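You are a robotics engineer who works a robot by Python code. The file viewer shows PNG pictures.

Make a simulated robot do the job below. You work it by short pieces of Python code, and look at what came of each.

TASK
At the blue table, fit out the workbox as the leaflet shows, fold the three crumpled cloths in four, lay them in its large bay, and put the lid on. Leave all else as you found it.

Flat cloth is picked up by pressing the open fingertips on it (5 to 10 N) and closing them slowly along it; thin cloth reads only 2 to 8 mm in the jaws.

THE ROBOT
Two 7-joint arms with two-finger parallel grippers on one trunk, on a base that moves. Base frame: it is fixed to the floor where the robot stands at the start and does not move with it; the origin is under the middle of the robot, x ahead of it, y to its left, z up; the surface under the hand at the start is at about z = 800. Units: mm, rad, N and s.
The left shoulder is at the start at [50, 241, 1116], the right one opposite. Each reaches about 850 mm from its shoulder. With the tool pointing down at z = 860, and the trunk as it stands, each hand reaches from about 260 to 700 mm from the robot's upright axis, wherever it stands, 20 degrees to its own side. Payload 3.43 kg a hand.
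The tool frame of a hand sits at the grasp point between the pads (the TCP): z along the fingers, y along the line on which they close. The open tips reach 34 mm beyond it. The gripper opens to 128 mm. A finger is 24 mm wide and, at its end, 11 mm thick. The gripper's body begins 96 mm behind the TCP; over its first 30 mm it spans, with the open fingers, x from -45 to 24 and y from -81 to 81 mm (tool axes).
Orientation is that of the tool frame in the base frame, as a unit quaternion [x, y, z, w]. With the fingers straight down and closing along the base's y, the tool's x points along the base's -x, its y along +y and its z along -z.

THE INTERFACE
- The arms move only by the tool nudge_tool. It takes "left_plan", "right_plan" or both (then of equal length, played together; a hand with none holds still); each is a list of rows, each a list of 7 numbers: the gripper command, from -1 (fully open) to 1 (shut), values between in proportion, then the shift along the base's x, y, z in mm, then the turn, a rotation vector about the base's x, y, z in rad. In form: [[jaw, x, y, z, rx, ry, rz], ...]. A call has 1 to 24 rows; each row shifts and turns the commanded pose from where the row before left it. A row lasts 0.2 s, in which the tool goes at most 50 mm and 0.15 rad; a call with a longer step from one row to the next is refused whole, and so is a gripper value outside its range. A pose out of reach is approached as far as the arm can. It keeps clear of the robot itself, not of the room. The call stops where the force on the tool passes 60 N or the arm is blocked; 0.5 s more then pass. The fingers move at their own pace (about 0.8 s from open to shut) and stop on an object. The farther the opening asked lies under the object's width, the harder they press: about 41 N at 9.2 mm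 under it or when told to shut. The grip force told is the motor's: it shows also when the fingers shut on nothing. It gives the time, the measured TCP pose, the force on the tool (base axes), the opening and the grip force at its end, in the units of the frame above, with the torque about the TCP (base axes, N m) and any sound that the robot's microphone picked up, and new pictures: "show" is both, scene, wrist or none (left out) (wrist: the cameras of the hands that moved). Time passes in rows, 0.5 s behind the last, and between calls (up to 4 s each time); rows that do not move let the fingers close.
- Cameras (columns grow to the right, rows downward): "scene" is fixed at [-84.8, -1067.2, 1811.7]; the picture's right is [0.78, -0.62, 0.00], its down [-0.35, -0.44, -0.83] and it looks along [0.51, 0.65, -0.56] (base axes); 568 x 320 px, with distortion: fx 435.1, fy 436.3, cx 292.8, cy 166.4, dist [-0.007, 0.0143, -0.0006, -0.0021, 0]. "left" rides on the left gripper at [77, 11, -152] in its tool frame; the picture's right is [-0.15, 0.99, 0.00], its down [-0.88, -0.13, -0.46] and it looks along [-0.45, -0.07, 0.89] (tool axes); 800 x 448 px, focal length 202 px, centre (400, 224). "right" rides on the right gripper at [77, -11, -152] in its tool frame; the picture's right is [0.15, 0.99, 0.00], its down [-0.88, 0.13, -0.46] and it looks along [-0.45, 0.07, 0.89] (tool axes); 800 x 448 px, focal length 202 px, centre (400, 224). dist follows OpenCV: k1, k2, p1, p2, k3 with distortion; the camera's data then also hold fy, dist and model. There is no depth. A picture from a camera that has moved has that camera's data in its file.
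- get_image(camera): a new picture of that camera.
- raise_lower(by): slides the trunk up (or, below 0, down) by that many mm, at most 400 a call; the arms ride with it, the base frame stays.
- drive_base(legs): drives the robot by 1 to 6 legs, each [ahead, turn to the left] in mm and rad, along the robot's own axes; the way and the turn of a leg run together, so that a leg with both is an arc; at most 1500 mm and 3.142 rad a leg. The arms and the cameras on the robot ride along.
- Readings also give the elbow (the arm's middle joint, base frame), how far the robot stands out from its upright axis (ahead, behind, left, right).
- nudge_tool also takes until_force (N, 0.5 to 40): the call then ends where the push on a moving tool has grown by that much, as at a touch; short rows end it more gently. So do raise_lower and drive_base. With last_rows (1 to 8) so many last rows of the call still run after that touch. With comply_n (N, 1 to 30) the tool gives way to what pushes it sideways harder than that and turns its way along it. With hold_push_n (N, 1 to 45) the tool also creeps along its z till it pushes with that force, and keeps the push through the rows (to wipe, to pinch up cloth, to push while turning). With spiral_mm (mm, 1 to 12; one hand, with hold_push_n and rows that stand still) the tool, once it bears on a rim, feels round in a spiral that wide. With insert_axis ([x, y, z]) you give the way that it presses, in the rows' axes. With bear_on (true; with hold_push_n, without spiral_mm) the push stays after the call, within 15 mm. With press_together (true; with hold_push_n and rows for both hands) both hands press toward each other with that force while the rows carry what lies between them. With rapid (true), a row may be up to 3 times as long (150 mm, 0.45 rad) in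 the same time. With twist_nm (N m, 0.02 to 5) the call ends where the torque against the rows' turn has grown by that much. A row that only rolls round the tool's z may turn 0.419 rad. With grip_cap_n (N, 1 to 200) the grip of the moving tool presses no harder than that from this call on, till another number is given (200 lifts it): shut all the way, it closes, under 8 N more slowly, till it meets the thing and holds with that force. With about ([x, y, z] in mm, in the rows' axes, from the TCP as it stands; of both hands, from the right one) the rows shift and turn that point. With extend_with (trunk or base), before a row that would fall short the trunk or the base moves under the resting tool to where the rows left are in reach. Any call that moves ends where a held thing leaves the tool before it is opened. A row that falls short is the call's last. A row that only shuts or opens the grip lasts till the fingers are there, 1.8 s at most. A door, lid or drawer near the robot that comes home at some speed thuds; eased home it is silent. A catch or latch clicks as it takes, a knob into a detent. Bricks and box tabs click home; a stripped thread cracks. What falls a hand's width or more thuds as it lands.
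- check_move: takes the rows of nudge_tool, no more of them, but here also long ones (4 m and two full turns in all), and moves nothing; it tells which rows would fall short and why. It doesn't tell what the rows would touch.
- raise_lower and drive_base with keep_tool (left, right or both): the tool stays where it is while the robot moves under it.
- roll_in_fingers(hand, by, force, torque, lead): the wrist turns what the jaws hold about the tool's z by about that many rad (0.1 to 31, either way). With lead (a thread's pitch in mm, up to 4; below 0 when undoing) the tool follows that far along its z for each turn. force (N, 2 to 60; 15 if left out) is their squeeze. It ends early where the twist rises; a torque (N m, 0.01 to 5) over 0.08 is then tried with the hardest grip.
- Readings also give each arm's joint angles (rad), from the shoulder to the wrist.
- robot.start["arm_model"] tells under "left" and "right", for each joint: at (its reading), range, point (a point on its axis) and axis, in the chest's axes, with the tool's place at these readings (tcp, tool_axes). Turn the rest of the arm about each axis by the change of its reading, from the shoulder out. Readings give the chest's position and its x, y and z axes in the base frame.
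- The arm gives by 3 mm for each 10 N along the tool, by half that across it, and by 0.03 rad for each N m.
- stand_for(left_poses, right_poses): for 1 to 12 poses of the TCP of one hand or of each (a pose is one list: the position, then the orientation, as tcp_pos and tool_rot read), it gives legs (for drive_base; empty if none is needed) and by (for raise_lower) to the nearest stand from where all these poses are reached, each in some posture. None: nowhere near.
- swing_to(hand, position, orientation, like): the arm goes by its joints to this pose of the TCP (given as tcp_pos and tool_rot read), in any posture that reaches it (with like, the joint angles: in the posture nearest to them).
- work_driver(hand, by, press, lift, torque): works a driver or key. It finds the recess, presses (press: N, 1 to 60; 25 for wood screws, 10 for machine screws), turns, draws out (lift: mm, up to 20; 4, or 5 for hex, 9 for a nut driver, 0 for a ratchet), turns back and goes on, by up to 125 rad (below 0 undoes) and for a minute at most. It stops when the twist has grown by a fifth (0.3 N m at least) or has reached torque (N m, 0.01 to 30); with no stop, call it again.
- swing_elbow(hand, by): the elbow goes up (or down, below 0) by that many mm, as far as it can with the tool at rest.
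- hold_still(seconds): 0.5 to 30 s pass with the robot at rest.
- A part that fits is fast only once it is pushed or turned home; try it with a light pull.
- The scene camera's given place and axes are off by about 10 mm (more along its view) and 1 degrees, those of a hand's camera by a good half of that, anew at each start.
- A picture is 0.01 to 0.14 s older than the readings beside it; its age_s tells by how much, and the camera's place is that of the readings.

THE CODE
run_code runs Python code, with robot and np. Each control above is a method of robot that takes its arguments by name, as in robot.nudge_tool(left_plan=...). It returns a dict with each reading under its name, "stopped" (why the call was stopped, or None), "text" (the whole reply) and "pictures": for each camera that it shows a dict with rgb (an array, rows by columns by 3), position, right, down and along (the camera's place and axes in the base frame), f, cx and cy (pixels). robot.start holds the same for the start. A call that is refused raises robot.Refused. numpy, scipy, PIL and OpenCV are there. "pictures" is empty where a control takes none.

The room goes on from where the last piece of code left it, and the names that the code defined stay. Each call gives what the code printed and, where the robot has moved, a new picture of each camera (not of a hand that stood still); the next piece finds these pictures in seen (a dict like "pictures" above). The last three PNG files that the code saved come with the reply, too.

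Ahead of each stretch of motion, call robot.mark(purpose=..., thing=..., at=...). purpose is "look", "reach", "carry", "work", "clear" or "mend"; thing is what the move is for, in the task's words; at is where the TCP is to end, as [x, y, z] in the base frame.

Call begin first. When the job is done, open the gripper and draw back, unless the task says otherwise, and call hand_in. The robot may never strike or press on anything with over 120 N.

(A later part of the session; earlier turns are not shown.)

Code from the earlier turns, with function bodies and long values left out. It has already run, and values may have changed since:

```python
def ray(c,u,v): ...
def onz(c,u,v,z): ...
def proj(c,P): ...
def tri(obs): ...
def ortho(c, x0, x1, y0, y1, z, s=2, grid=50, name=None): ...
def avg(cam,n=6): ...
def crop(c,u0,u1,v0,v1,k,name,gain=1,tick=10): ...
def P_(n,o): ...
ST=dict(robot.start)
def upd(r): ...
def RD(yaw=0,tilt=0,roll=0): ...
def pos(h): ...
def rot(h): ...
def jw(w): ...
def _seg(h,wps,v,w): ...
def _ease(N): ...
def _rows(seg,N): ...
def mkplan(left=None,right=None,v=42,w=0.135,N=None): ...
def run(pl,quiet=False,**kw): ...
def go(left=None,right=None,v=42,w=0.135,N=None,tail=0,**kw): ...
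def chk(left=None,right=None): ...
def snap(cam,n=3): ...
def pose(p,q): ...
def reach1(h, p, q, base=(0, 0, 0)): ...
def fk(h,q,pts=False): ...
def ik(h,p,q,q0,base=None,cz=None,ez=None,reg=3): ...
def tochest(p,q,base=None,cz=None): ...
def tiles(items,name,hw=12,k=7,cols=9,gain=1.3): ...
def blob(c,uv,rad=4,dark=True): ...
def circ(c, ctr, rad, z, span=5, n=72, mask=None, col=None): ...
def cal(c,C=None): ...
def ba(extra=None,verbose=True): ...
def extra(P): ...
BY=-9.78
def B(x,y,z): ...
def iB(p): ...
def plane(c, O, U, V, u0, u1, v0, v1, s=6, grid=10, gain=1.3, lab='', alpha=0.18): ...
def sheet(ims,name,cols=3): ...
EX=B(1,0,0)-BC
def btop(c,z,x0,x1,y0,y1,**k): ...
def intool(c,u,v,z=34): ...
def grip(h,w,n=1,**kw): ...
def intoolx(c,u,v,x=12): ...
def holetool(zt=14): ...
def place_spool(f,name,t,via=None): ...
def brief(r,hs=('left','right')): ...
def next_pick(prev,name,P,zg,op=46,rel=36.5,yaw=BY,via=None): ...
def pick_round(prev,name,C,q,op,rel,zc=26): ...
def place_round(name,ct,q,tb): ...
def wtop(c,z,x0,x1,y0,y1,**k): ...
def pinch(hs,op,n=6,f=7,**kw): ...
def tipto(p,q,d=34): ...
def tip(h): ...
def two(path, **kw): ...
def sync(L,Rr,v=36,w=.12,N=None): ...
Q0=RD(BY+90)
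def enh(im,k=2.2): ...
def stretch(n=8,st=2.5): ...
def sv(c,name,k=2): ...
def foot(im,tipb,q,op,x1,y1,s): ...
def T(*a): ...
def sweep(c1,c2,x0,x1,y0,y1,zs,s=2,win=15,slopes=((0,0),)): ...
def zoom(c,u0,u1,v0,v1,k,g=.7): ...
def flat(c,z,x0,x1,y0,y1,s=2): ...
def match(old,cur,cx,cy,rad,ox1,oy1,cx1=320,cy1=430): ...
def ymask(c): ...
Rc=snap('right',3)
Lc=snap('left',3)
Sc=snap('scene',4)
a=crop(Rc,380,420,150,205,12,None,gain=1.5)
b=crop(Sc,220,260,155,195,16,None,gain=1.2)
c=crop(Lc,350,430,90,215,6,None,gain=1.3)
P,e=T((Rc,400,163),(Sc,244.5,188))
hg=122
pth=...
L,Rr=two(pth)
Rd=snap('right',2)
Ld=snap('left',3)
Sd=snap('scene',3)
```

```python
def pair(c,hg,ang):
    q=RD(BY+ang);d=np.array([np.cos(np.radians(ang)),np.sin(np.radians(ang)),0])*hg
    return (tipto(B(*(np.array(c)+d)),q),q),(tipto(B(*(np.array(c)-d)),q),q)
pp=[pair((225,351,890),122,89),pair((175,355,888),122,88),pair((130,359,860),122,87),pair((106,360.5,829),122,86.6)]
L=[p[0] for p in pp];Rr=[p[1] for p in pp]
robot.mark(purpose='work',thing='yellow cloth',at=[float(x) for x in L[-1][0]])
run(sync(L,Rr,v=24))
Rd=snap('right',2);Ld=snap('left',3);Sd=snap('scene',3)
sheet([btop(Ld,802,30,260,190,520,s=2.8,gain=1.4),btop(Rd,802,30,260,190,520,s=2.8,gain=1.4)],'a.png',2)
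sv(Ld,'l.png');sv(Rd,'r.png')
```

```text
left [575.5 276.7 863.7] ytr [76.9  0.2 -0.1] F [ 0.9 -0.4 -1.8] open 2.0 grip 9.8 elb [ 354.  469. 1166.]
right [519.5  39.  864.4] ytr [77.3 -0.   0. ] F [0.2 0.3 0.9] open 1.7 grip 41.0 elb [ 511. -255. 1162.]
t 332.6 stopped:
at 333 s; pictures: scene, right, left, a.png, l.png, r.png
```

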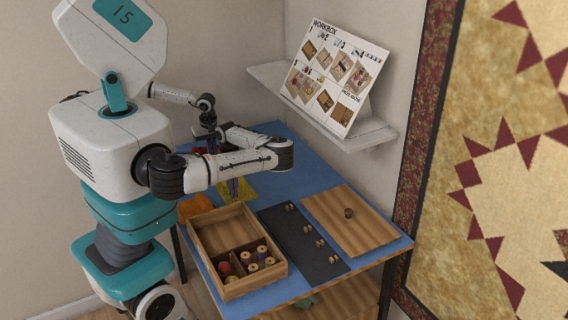

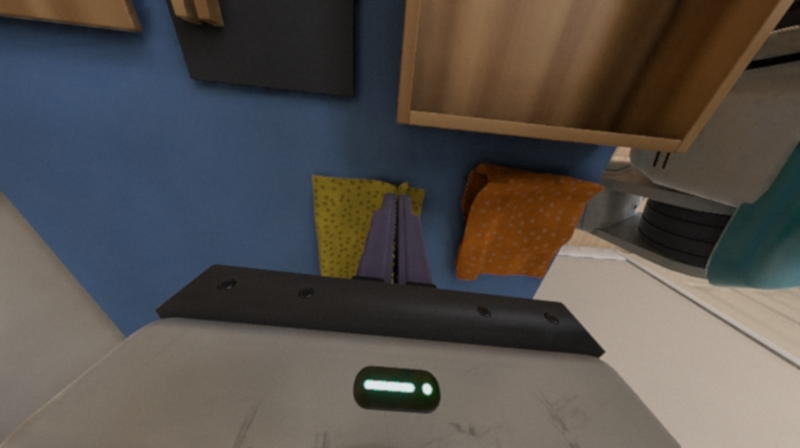

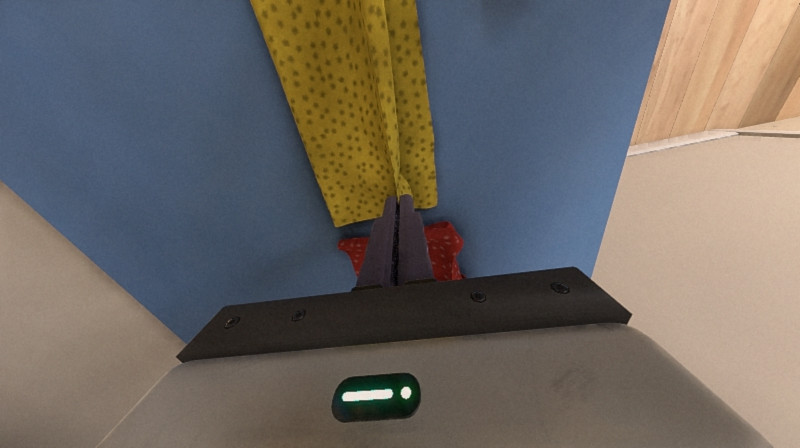

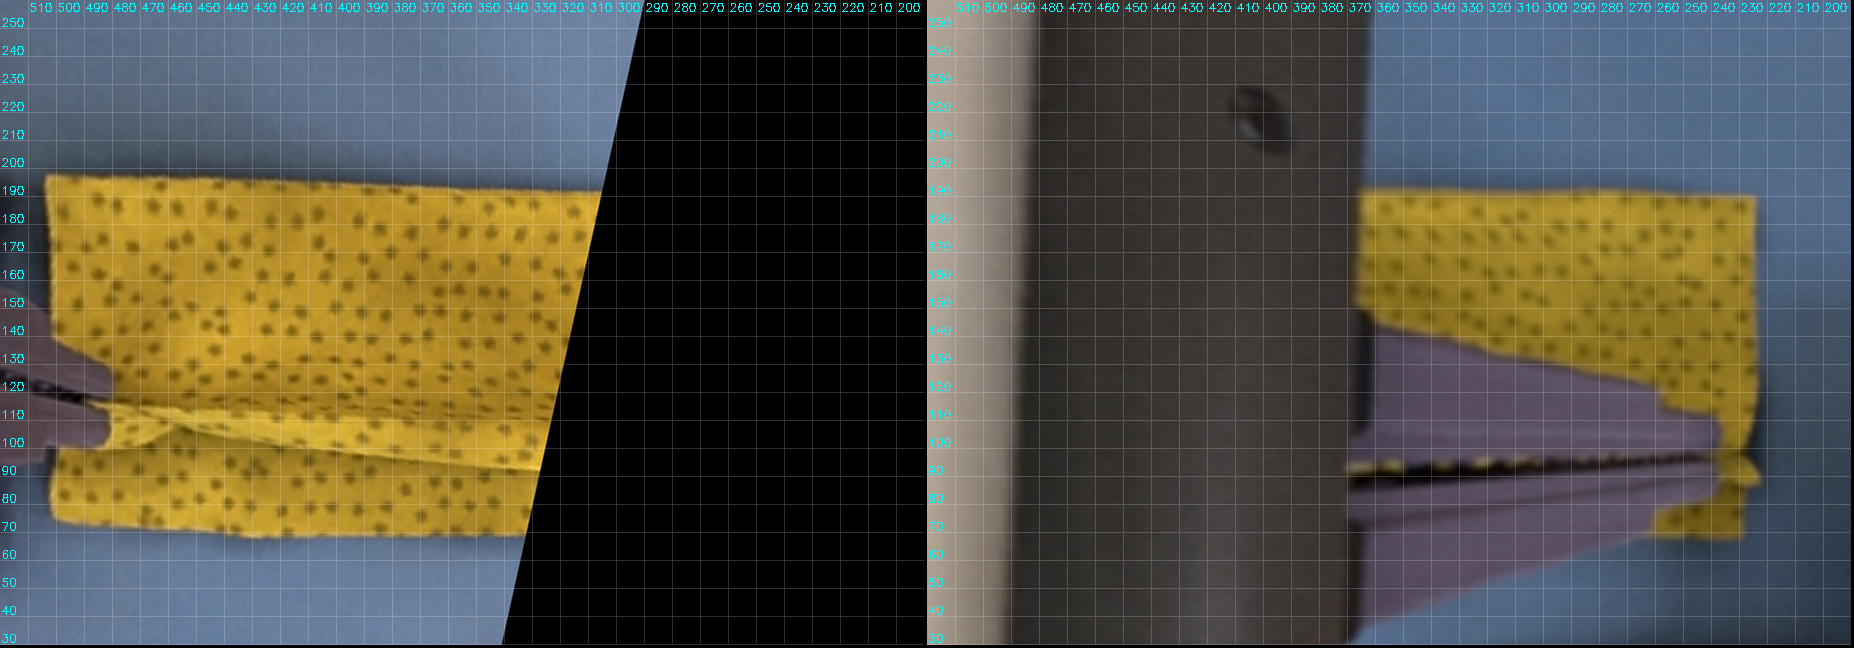

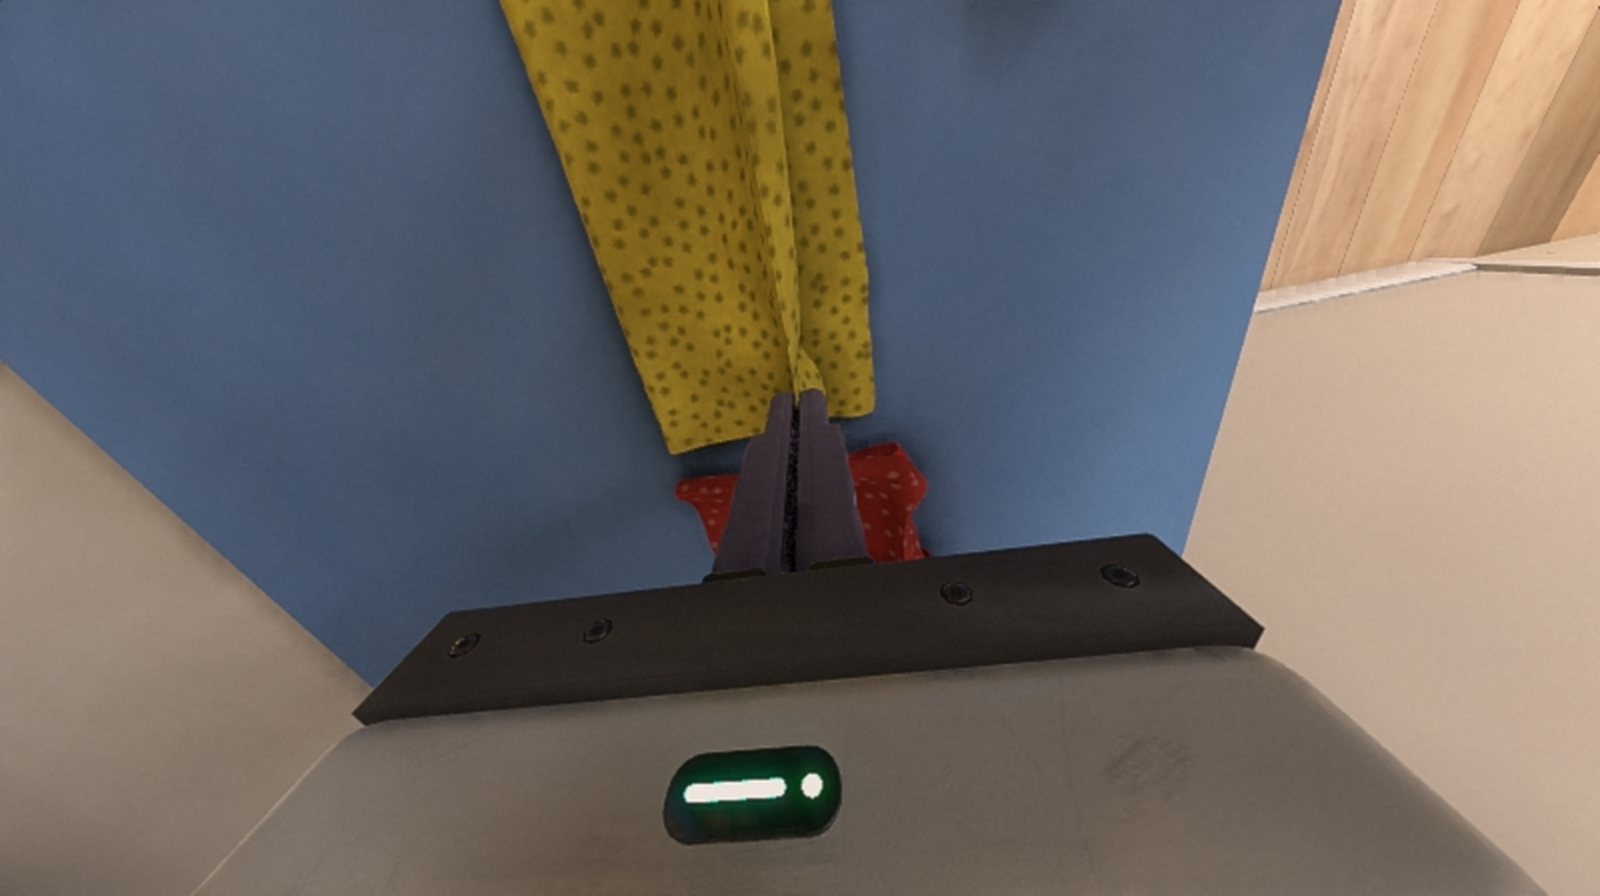

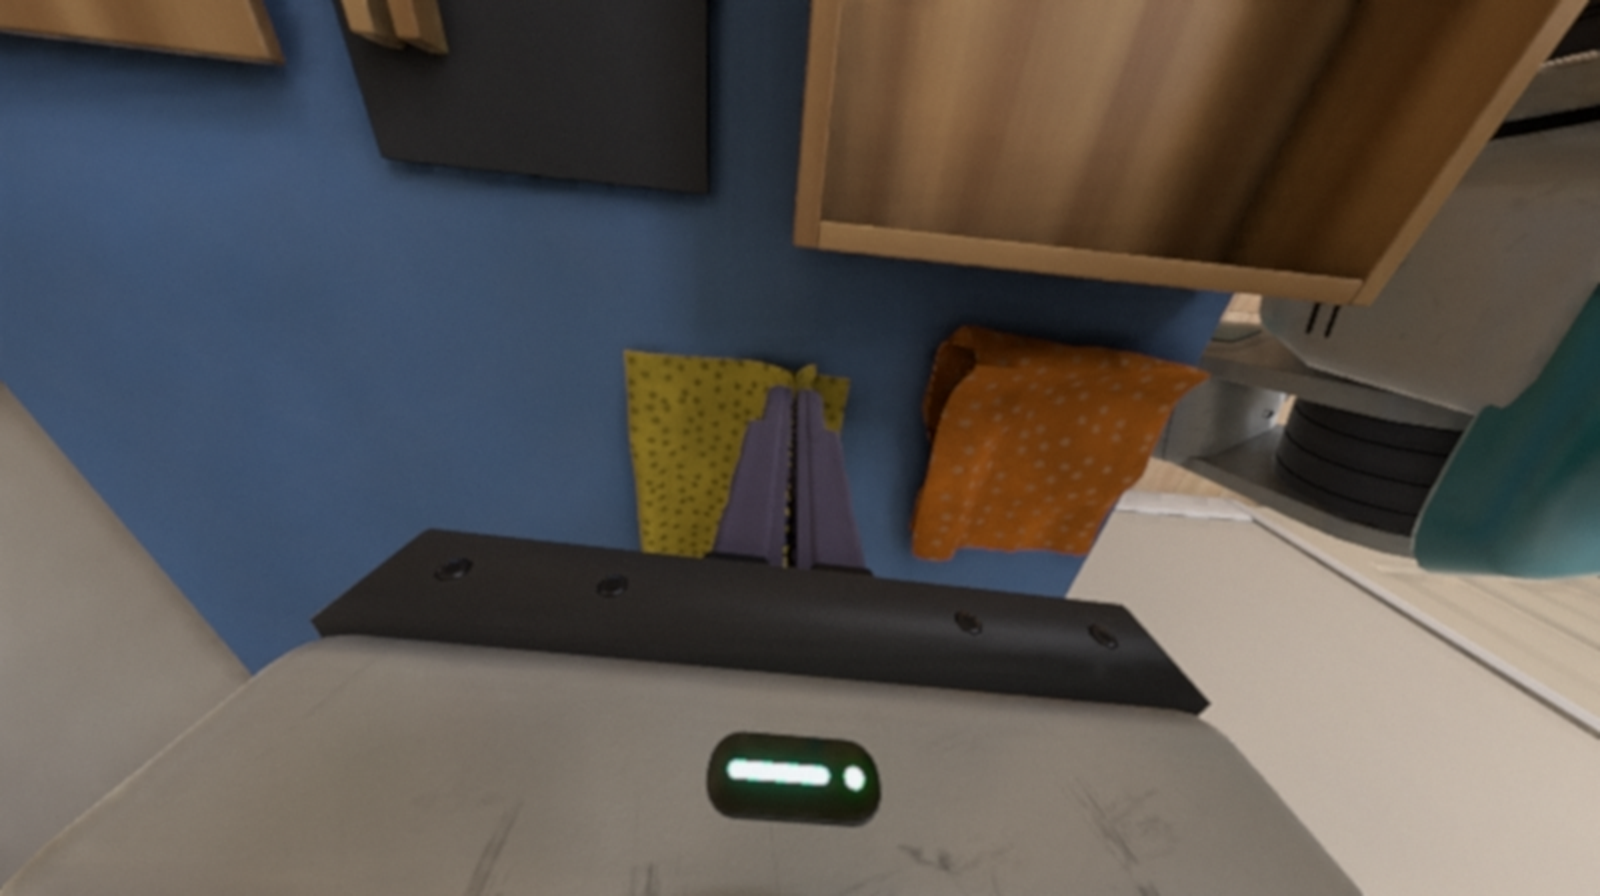

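```python
qf=RD(BY+88,0)
L=[(tipto(B(107,483,803),qf),qf)];Rr=[(tipto(B(101,240,803),qf),qf)]
run(sync(L,Rr,v=12))
robot.mark(purpose='clear',thing='yellow cloth',at=[float(x) for x in L[-1][0]+[0,0,50]])
run({h+'_plan':[[jw(46),0,0,0,0,0,0]] for h in('left','right')})
qo=RD(80,25)
qs=RD(BY+150,0)
L=[(L[0][0]+[0,0,45],qf,52),(tipto(B(125,410,880),qs),qs,52)]
Rr=[(Rr[0][0]+[0,0,50],qf,46),(B(185,105,955),qo,46)]
run(sync(L,Rr,v=40))
Rd=snap('right',2);Ld=snap('left',3);Sd=snap('scene',3)
sheet([btop(Ld,804,30,260,190,520,s=2.8,gain=1.4),btop(Rd,804,30,260,190,520,s=2.8,gain=1.4)],'a.png',2)
sv(Ld,'l.png');sv(Rd,'r.png')
```

```text
left [569.8 277.7 837.3] ytr [78.   0.2 -0.1] F [-0.8  1.5 -0.5] open 2.0 grip 9.9 elb [ 352.  468. 1154.]
right [522.5  39.8 837.9] ytr [77.8  0.4 -0.2] F [1.1 1.5 6.1] open 1.7 grip 41.4 elb [ 508. -253. 1147.]
t 333.8 stopped:  
left [570.5 278.5 837.3] ytr [78.   0.1 -0.1] F [-0.9  0.9 -0.5] open 45.9 grip 0.0 elb [ 352.  468. 1154.]
right [522.3  39.8 837.8] ytr [77.8  0.4 -0.2] F [0.3 0.9 0.9] open 46.2 grip 0.0 elb [ 508. -253. 1147.]
t 335.4 stopped:  
left [573.6 202.8 913.7] ytr [140.3  -0.1  -0.1] F [ 1.2  1.5 -1.5] open 51.8 grip 0.1 elb [ 385.  435. 1177.]
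right [ 583.3 -107.4  953.5] ytr [80.2 24.6  0.2] F [1.  0.5 0. ] open 46.2 grip 0.0 elb [ 409. -460. 1186.]
t 338.5 stopped:
at 338 s; pictures: scene, right, left, a.png, l.png, r.png
```

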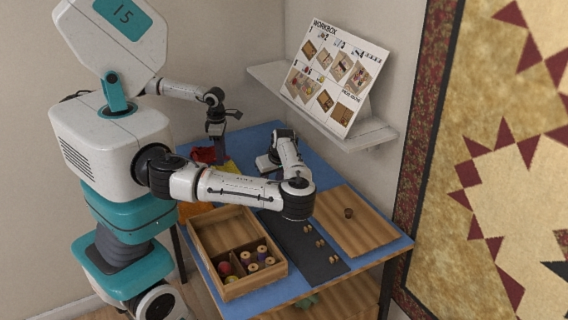

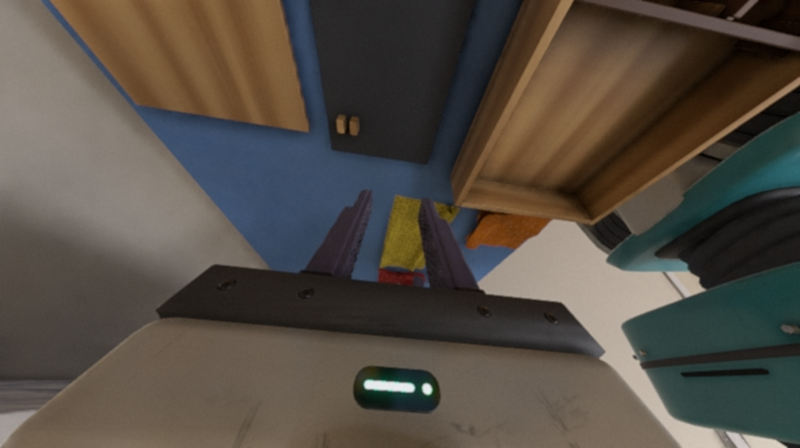

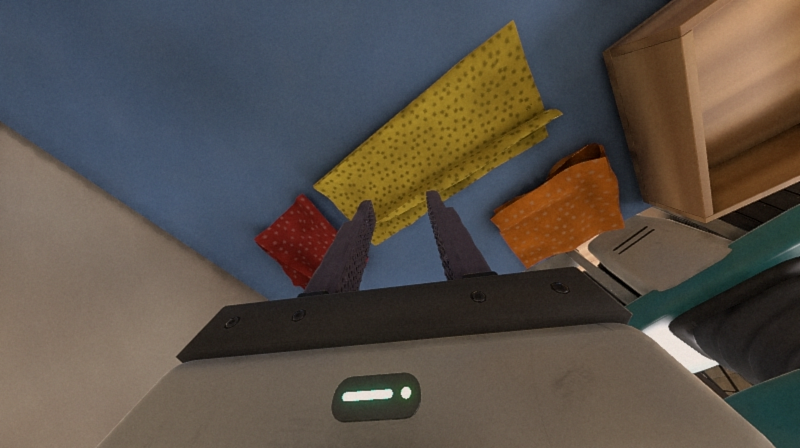

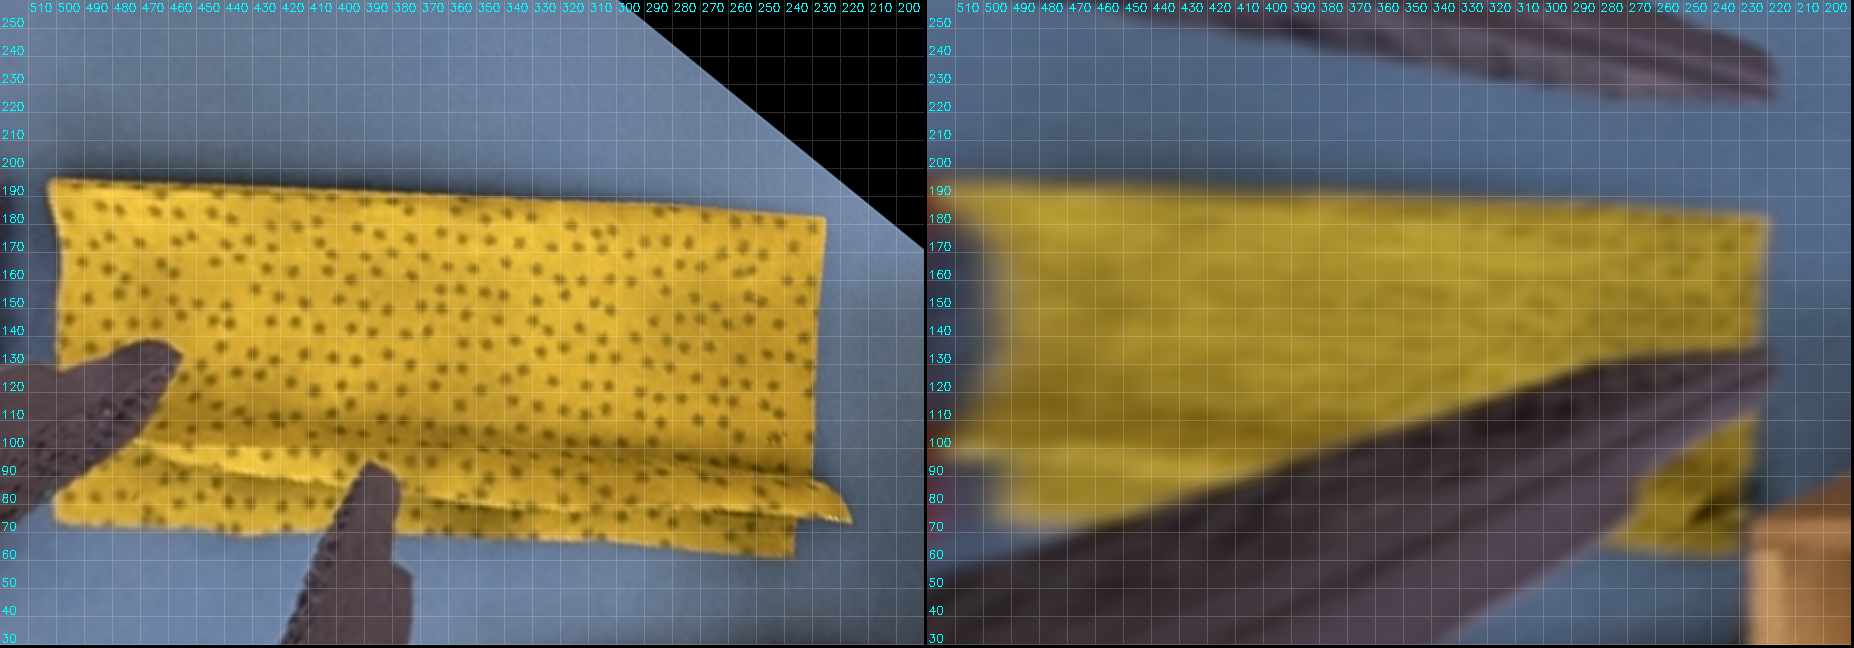

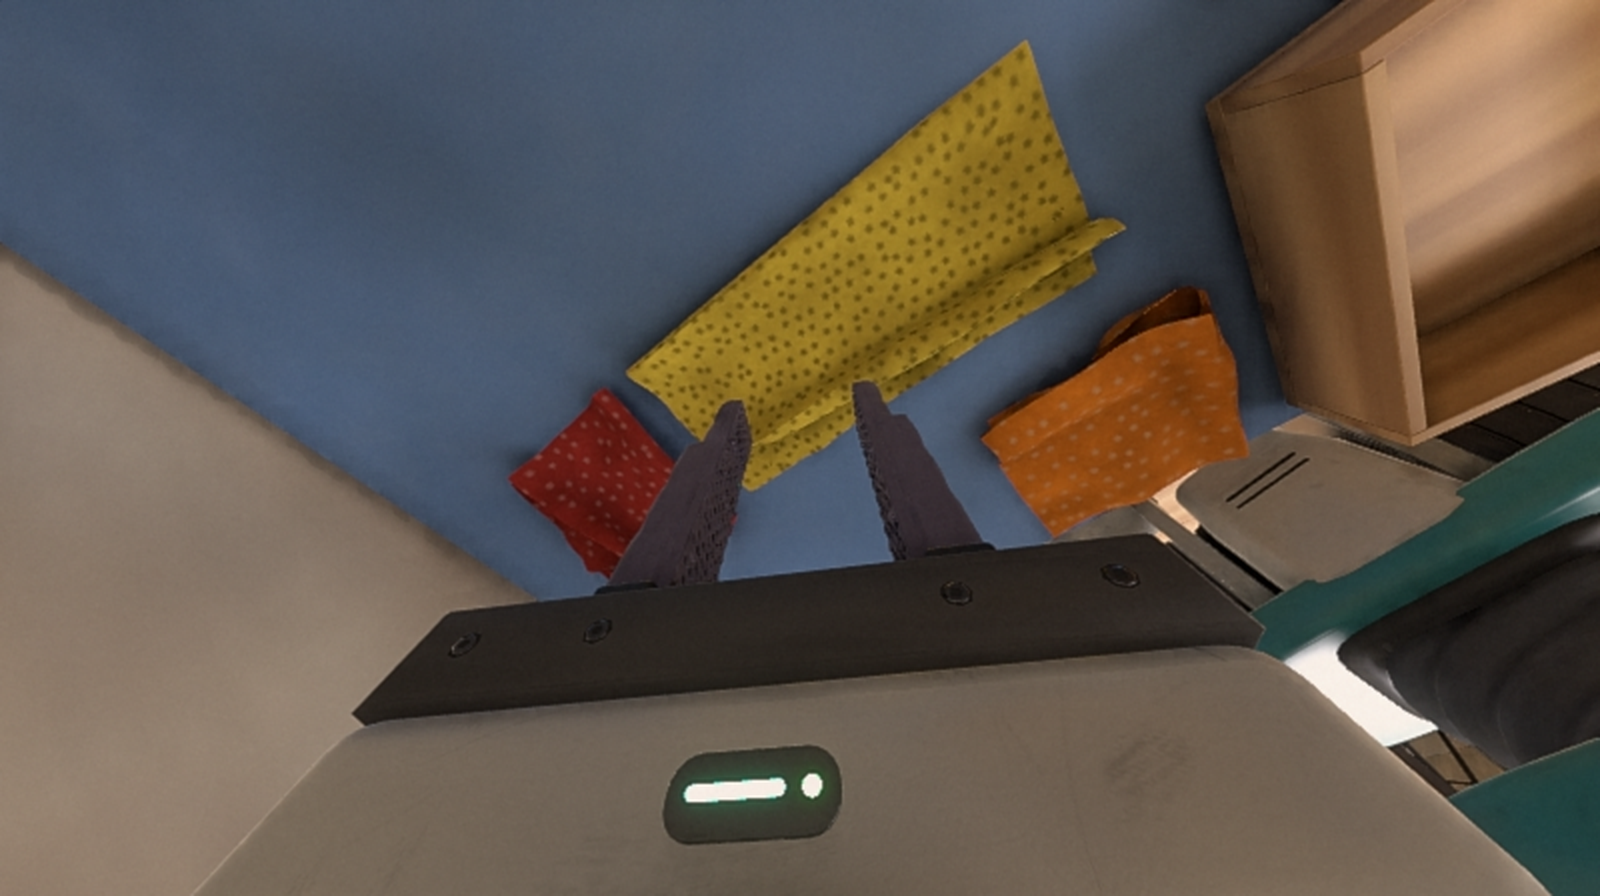

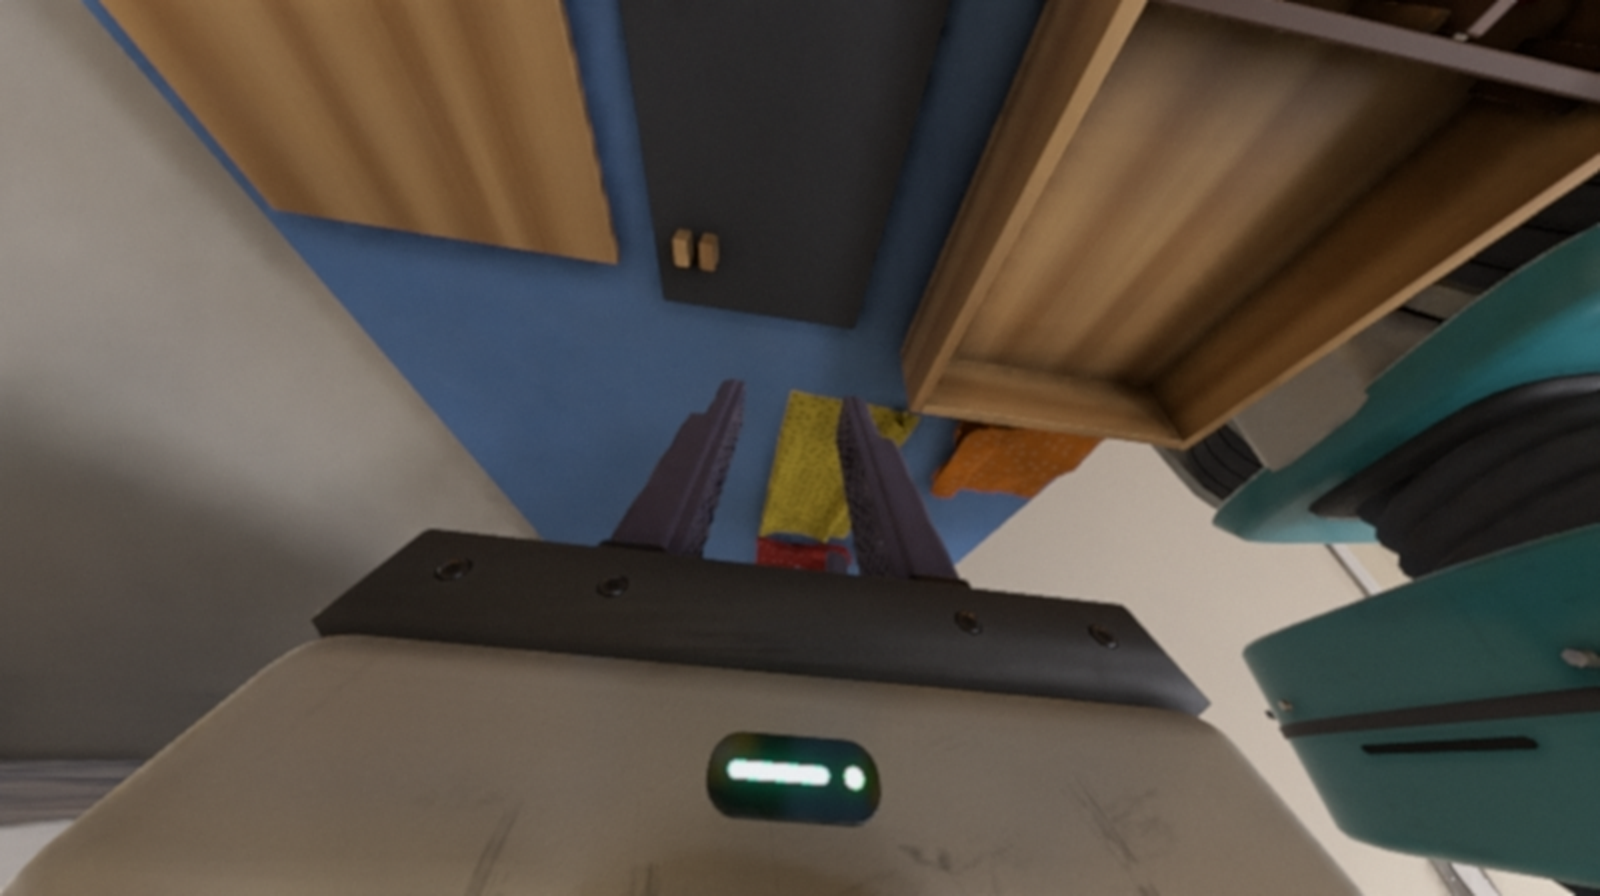

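```python
qs=RD(BY+177.5,0)
p=tipto(B(133,365,806),qs)
robot.mark(purpose='reach',thing='yellow cloth',at=[float(x) for x in p])
go(left=[(p+[0,0,30],qs,52),(p,qs,52)],v=30)
r=pinch(['left'],52,n=7,f=8.5,grip_cap_n=200)
print(iB(tip('left')))
```

```text
left [575.  157.1 839.6] ytr [168.   -0.1  -0.1] F [ 0.1  2.2 -0.5] open 51.8 grip 0.0 elb [ 401.  395. 1134.]
t 340.3 stopped:  
left [576.9 157.1 835.5] ytr [168.   -0.5   0.2] F [-0.1  1.2  9.1] open 8.9 grip 41.3 elb [ 400.  395. 1132.]
t 344.1 stopped:  
[135.2 364.8 801.5]
at 344 s; pictures: scene, left
```

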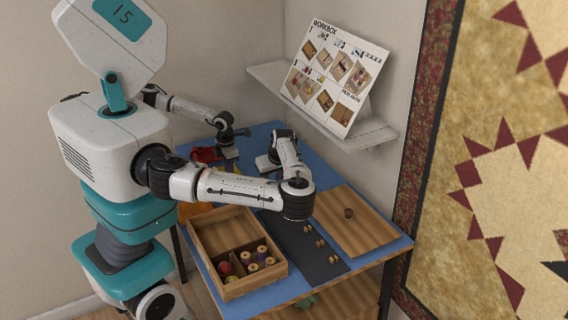

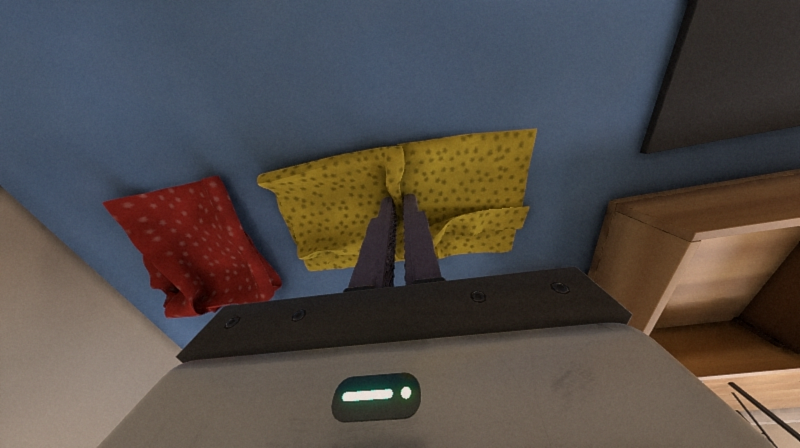

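```python
Ld=snap('left',4);Rd=snap('right',3)
sheet([btop(Ld,804,30,230,220,510,s=4,gain=1.5)],'a.png',1)
crop(Ld,250,550,115,295,6,'b.png',gain=1.6);crop(Rd,350,490,170,300,7,'c.png',gain=1.5);print(ST['left_opening'])
```

```text
8.9
at 344 s; pictures: a.png, b.png, c.png
```

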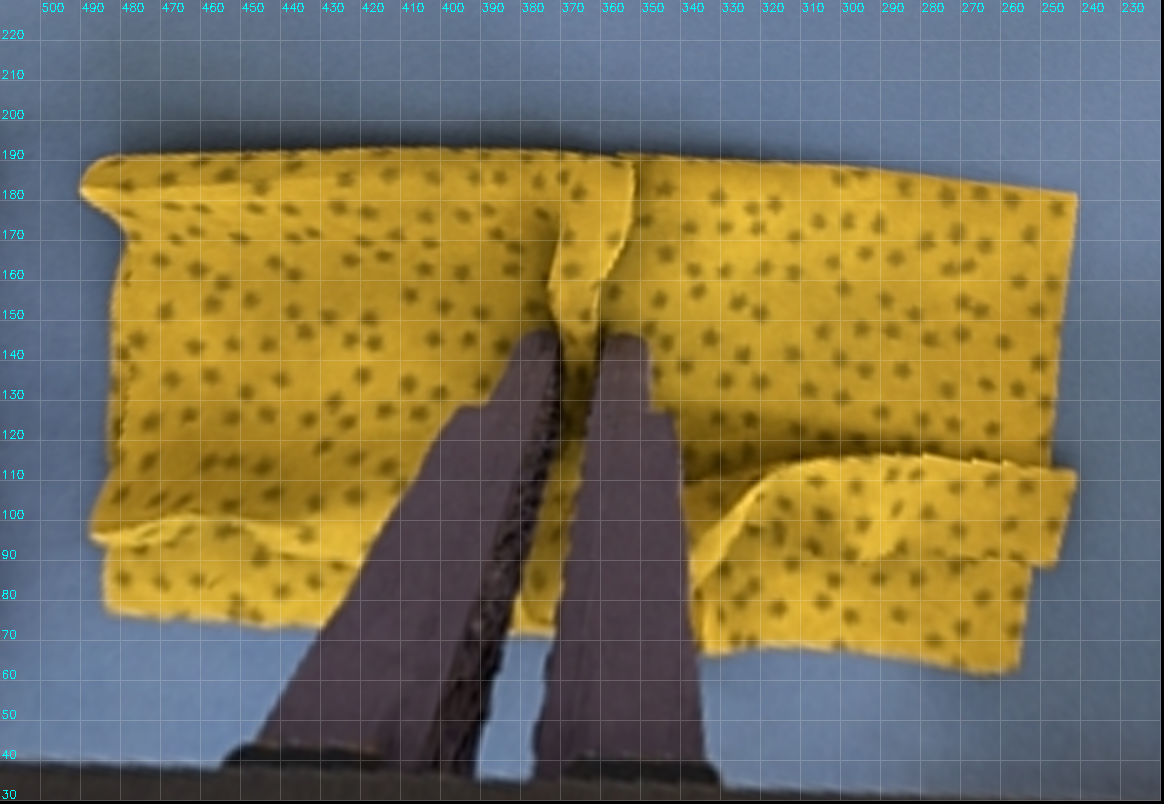

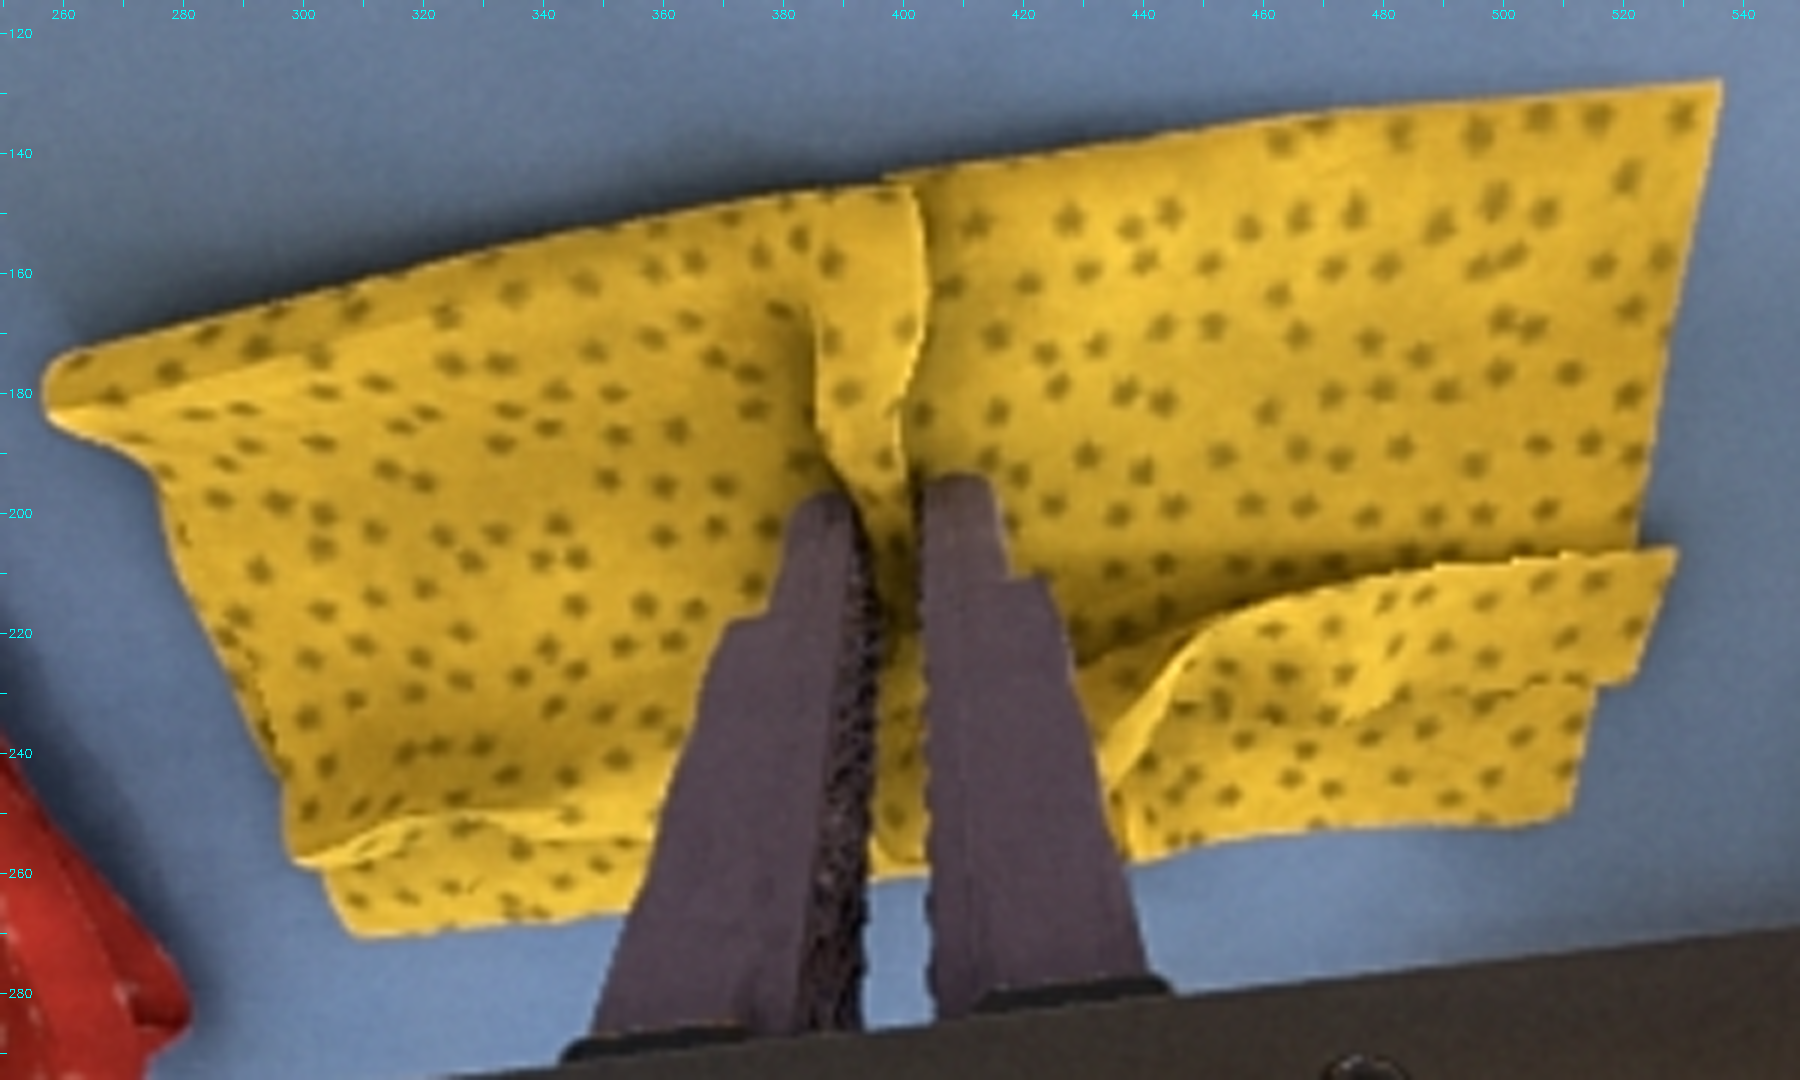

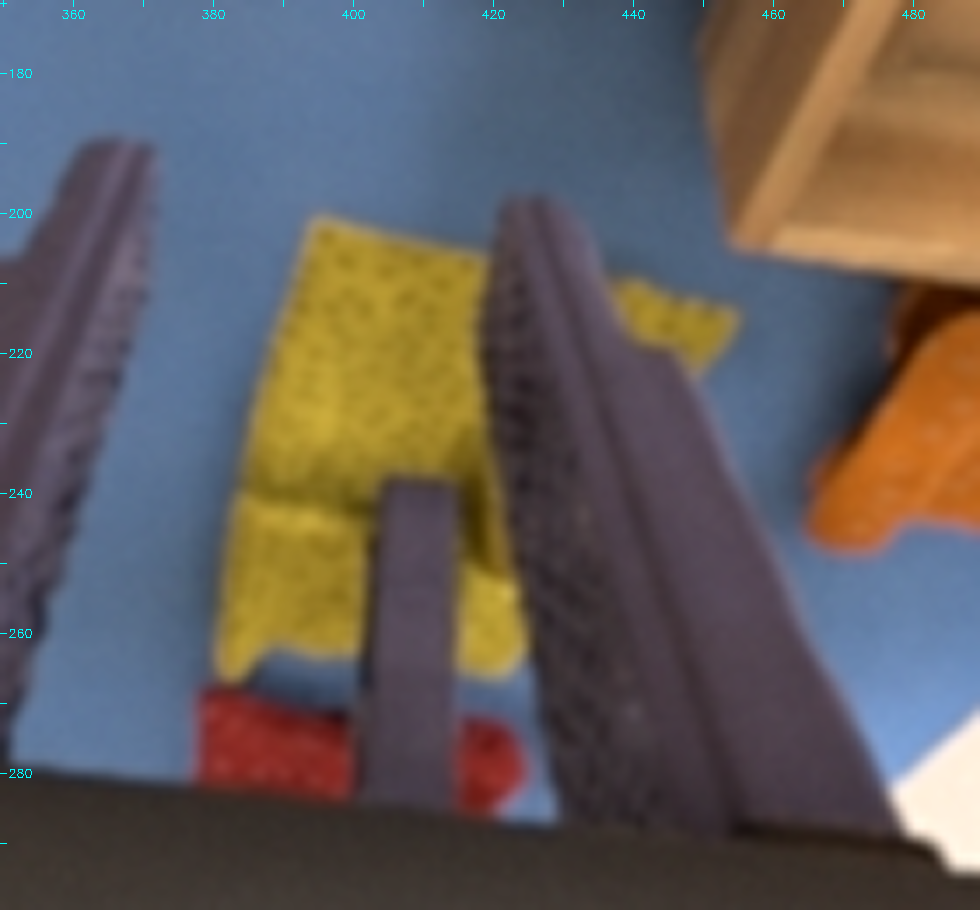

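```python
qs=RD(BY+180,0)
path=[(tipto(B(140,345,880),qs),qs,0),(tipto(B(145,285,945),qs),qs,0)]
robot.mark(purpose='work',thing='yellow cloth',at=[float(x) for x in tipto(B(145,455,817),qs)])
go(left=path,v=30)
Ld=snap('left',2);Rd=snap('right',2);Sd=snap('scene',2)
crop(Ld,300,500,120,300,5,'a.png',gain=1.6);crop(Rd,330,500,170,300,6,'b.png',gain=1.5);crop(Sd,180,300,110,230,8,'s.png',gain=1.2);
```

```text
left [572.   77.3 974.3] ytr [170.1   0.3   0.3] F [ 0.5  2.1 -0.5] open 8.9 grip 40.8 elb [ 433.  344. 1194.]
t 346.2 stopped:
at 347 s; pictures: scene, left, a.png, b.png, s.png
```

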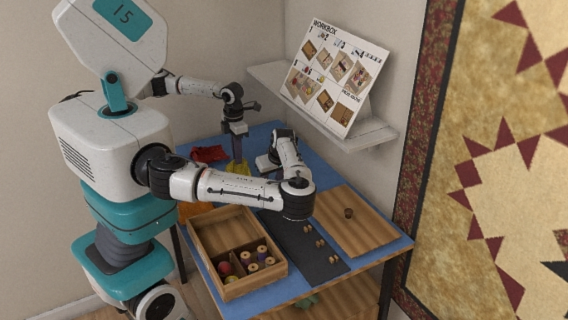

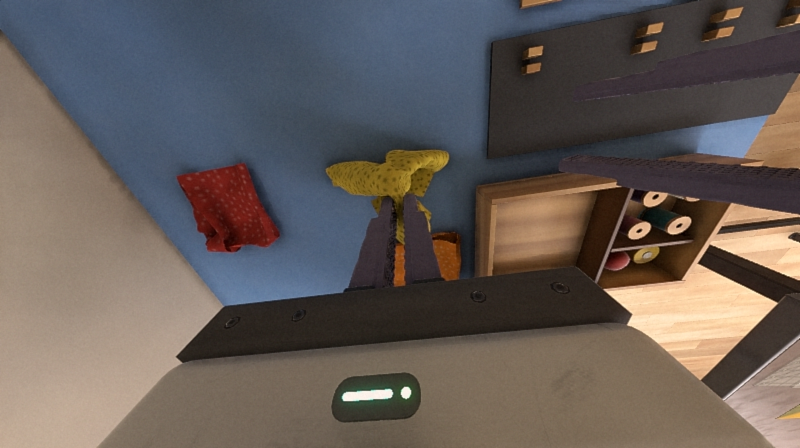

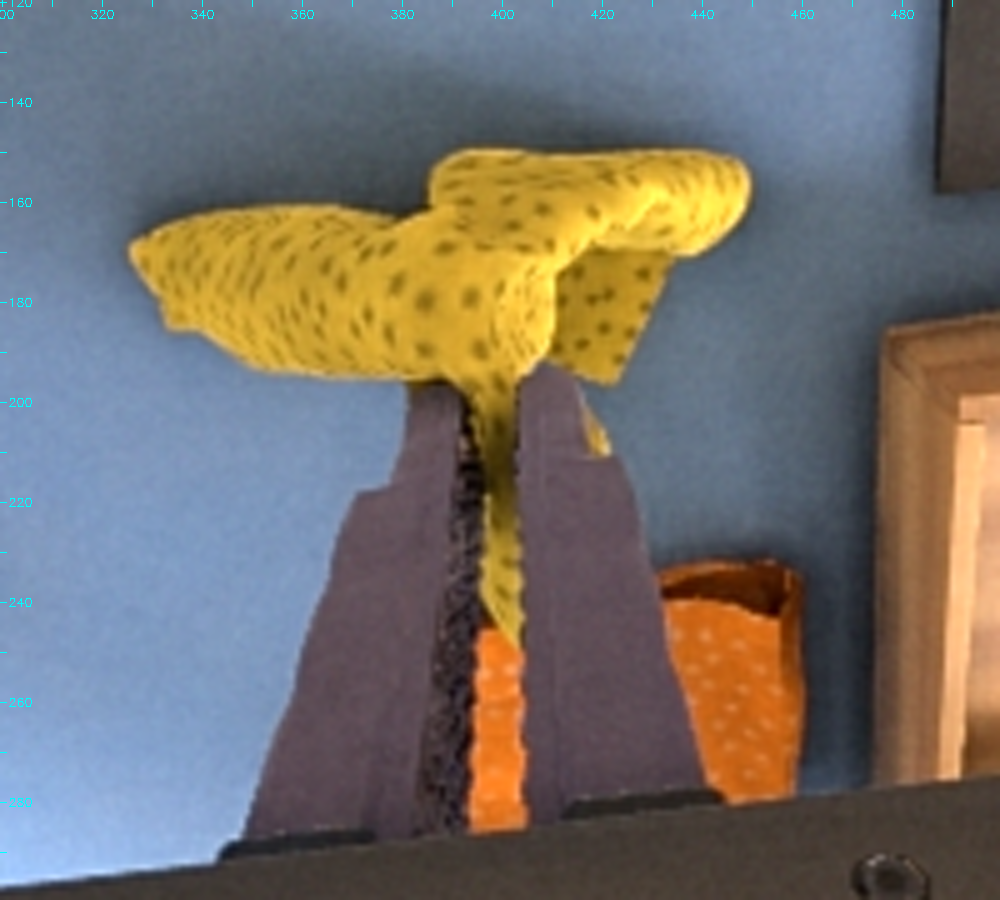

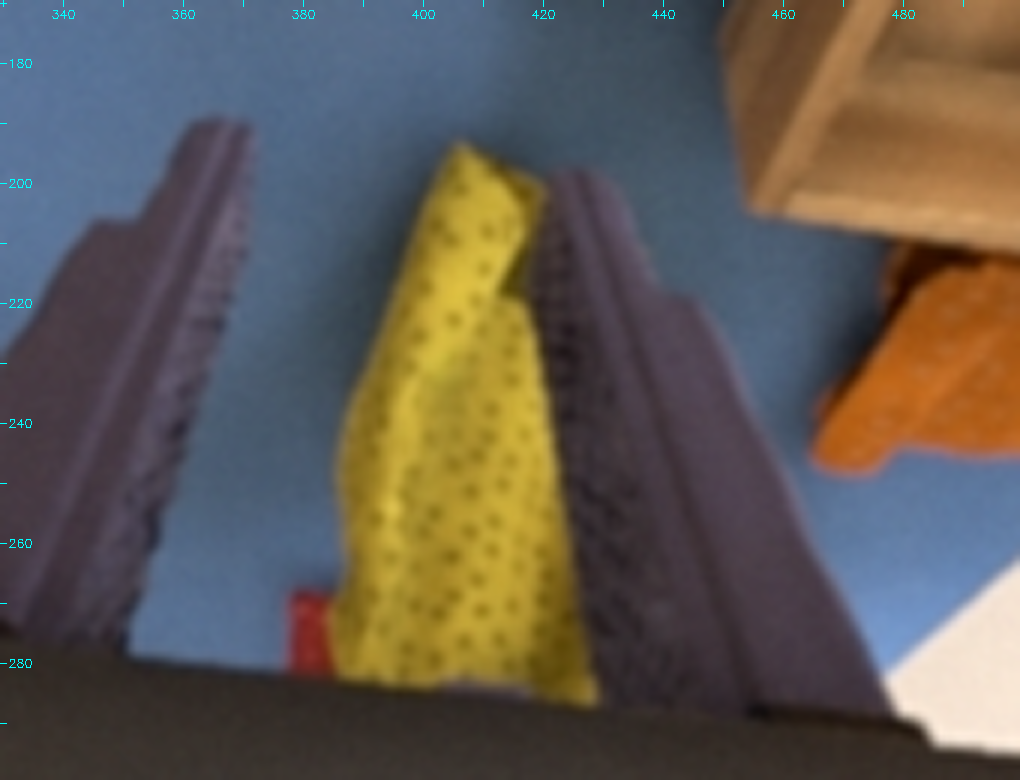

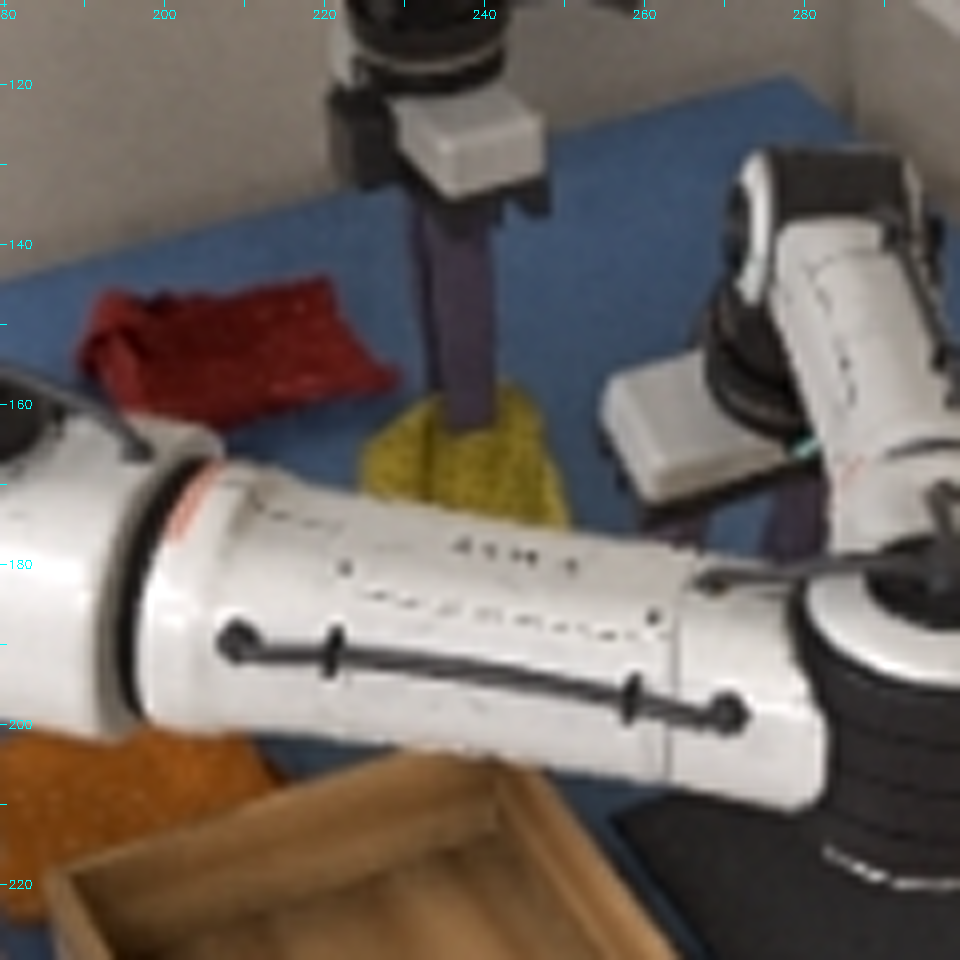

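```python
Ld=snap('left',3);Rd=snap('right',3)
t0=tip('left');print(iB(t0),iB(cal(Ld)['position']),iB(cal(Rd)['position']))
P,e=T((Ld,450,157),(Rd,406.5,193.5));print(iB(P),e)
P,e=T((Ld,423,196),(Rd,420,200));print(iB(P),e)
for z in(830,845,860,875,890):
    P=onz(cal(Ld),326,170,z);print(z,np.round(iB(P)),round(np.linalg.norm(P-t0)),proj(cal(Rd),P))
sheet([zoom(Ld,315,460,140,260,8),zoom(Rd,370,440,185,295,8)],'a.png',2)
```

```text
[143.4 285.3 940.3] [ 217.7  271.8 1125.3] [ 192.8  -27.  1060.9]
[160.9 207.2 811.7] [array([-0. , -2.4]), array([1.9, 0.6])]
[114.2 249.9 787.3] [array([  0. , -11.3]), array([8.8, 4.6])]
830 [171. 389. 830.] 154 [390.8 255.2]
845 [173. 383. 845.] 140 [389.5 259.7]
860 [176. 377. 860.] 126 [388.1 264.4]
875 [178. 371. 875.] 114 [386.5 269.5]
890 [180. 365. 890.] 102 [384.9 274.8]
at 348 s; pictures: none, as the robot has not moved
```

```python
qt=RD(BY+180,0,-35)
qw=RD(60,25)
Lp=[(tipto(B(145,478,948),qt),qt,0)];Rp=[(B(235,-40,960),qw,60)]
chk(left=Lp+[(tipto(B(145,400,900),qt),qt,0),(tipto(B(145,300,817),qs),qs,0)],right=Rp)
robot.mark(purpose='work',thing='yellow cloth',at=[float(x) for x in tipto(B(145,295,817),qs)])
go(left=Lp,right=Rp,v=34)
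for i in range(3): robot.get_image(camera='scene')
Ld=snap('left',2);Rd=snap('right',2);Sd=snap('scene',2)
crop(Ld,280,520,110,300,5,'a.png',gain=1.6);sv(Rd,'b.png');crop(Sd,170,290,100,220,8,'s.png',gain=1.2);
```

```text
every row is in reach
left [602.8 247.9 975.4] ytr [170.3   0.1 -35.2] F [-1.   1.4 -2. ] open 8.6 grip 41.2 elb [ 426.  358. 1252.]
right [ 607.2 -259.6  960.4] ytr [59.7 25.3  0.3] F [-0.9  1.1 -0.4] open 60.4 grip 0.0 elb [ 311. -518. 1201.]
t 349.5 stopped:
at 350 s; pictures: scene, right, left, a.png, b.png, s.png
```

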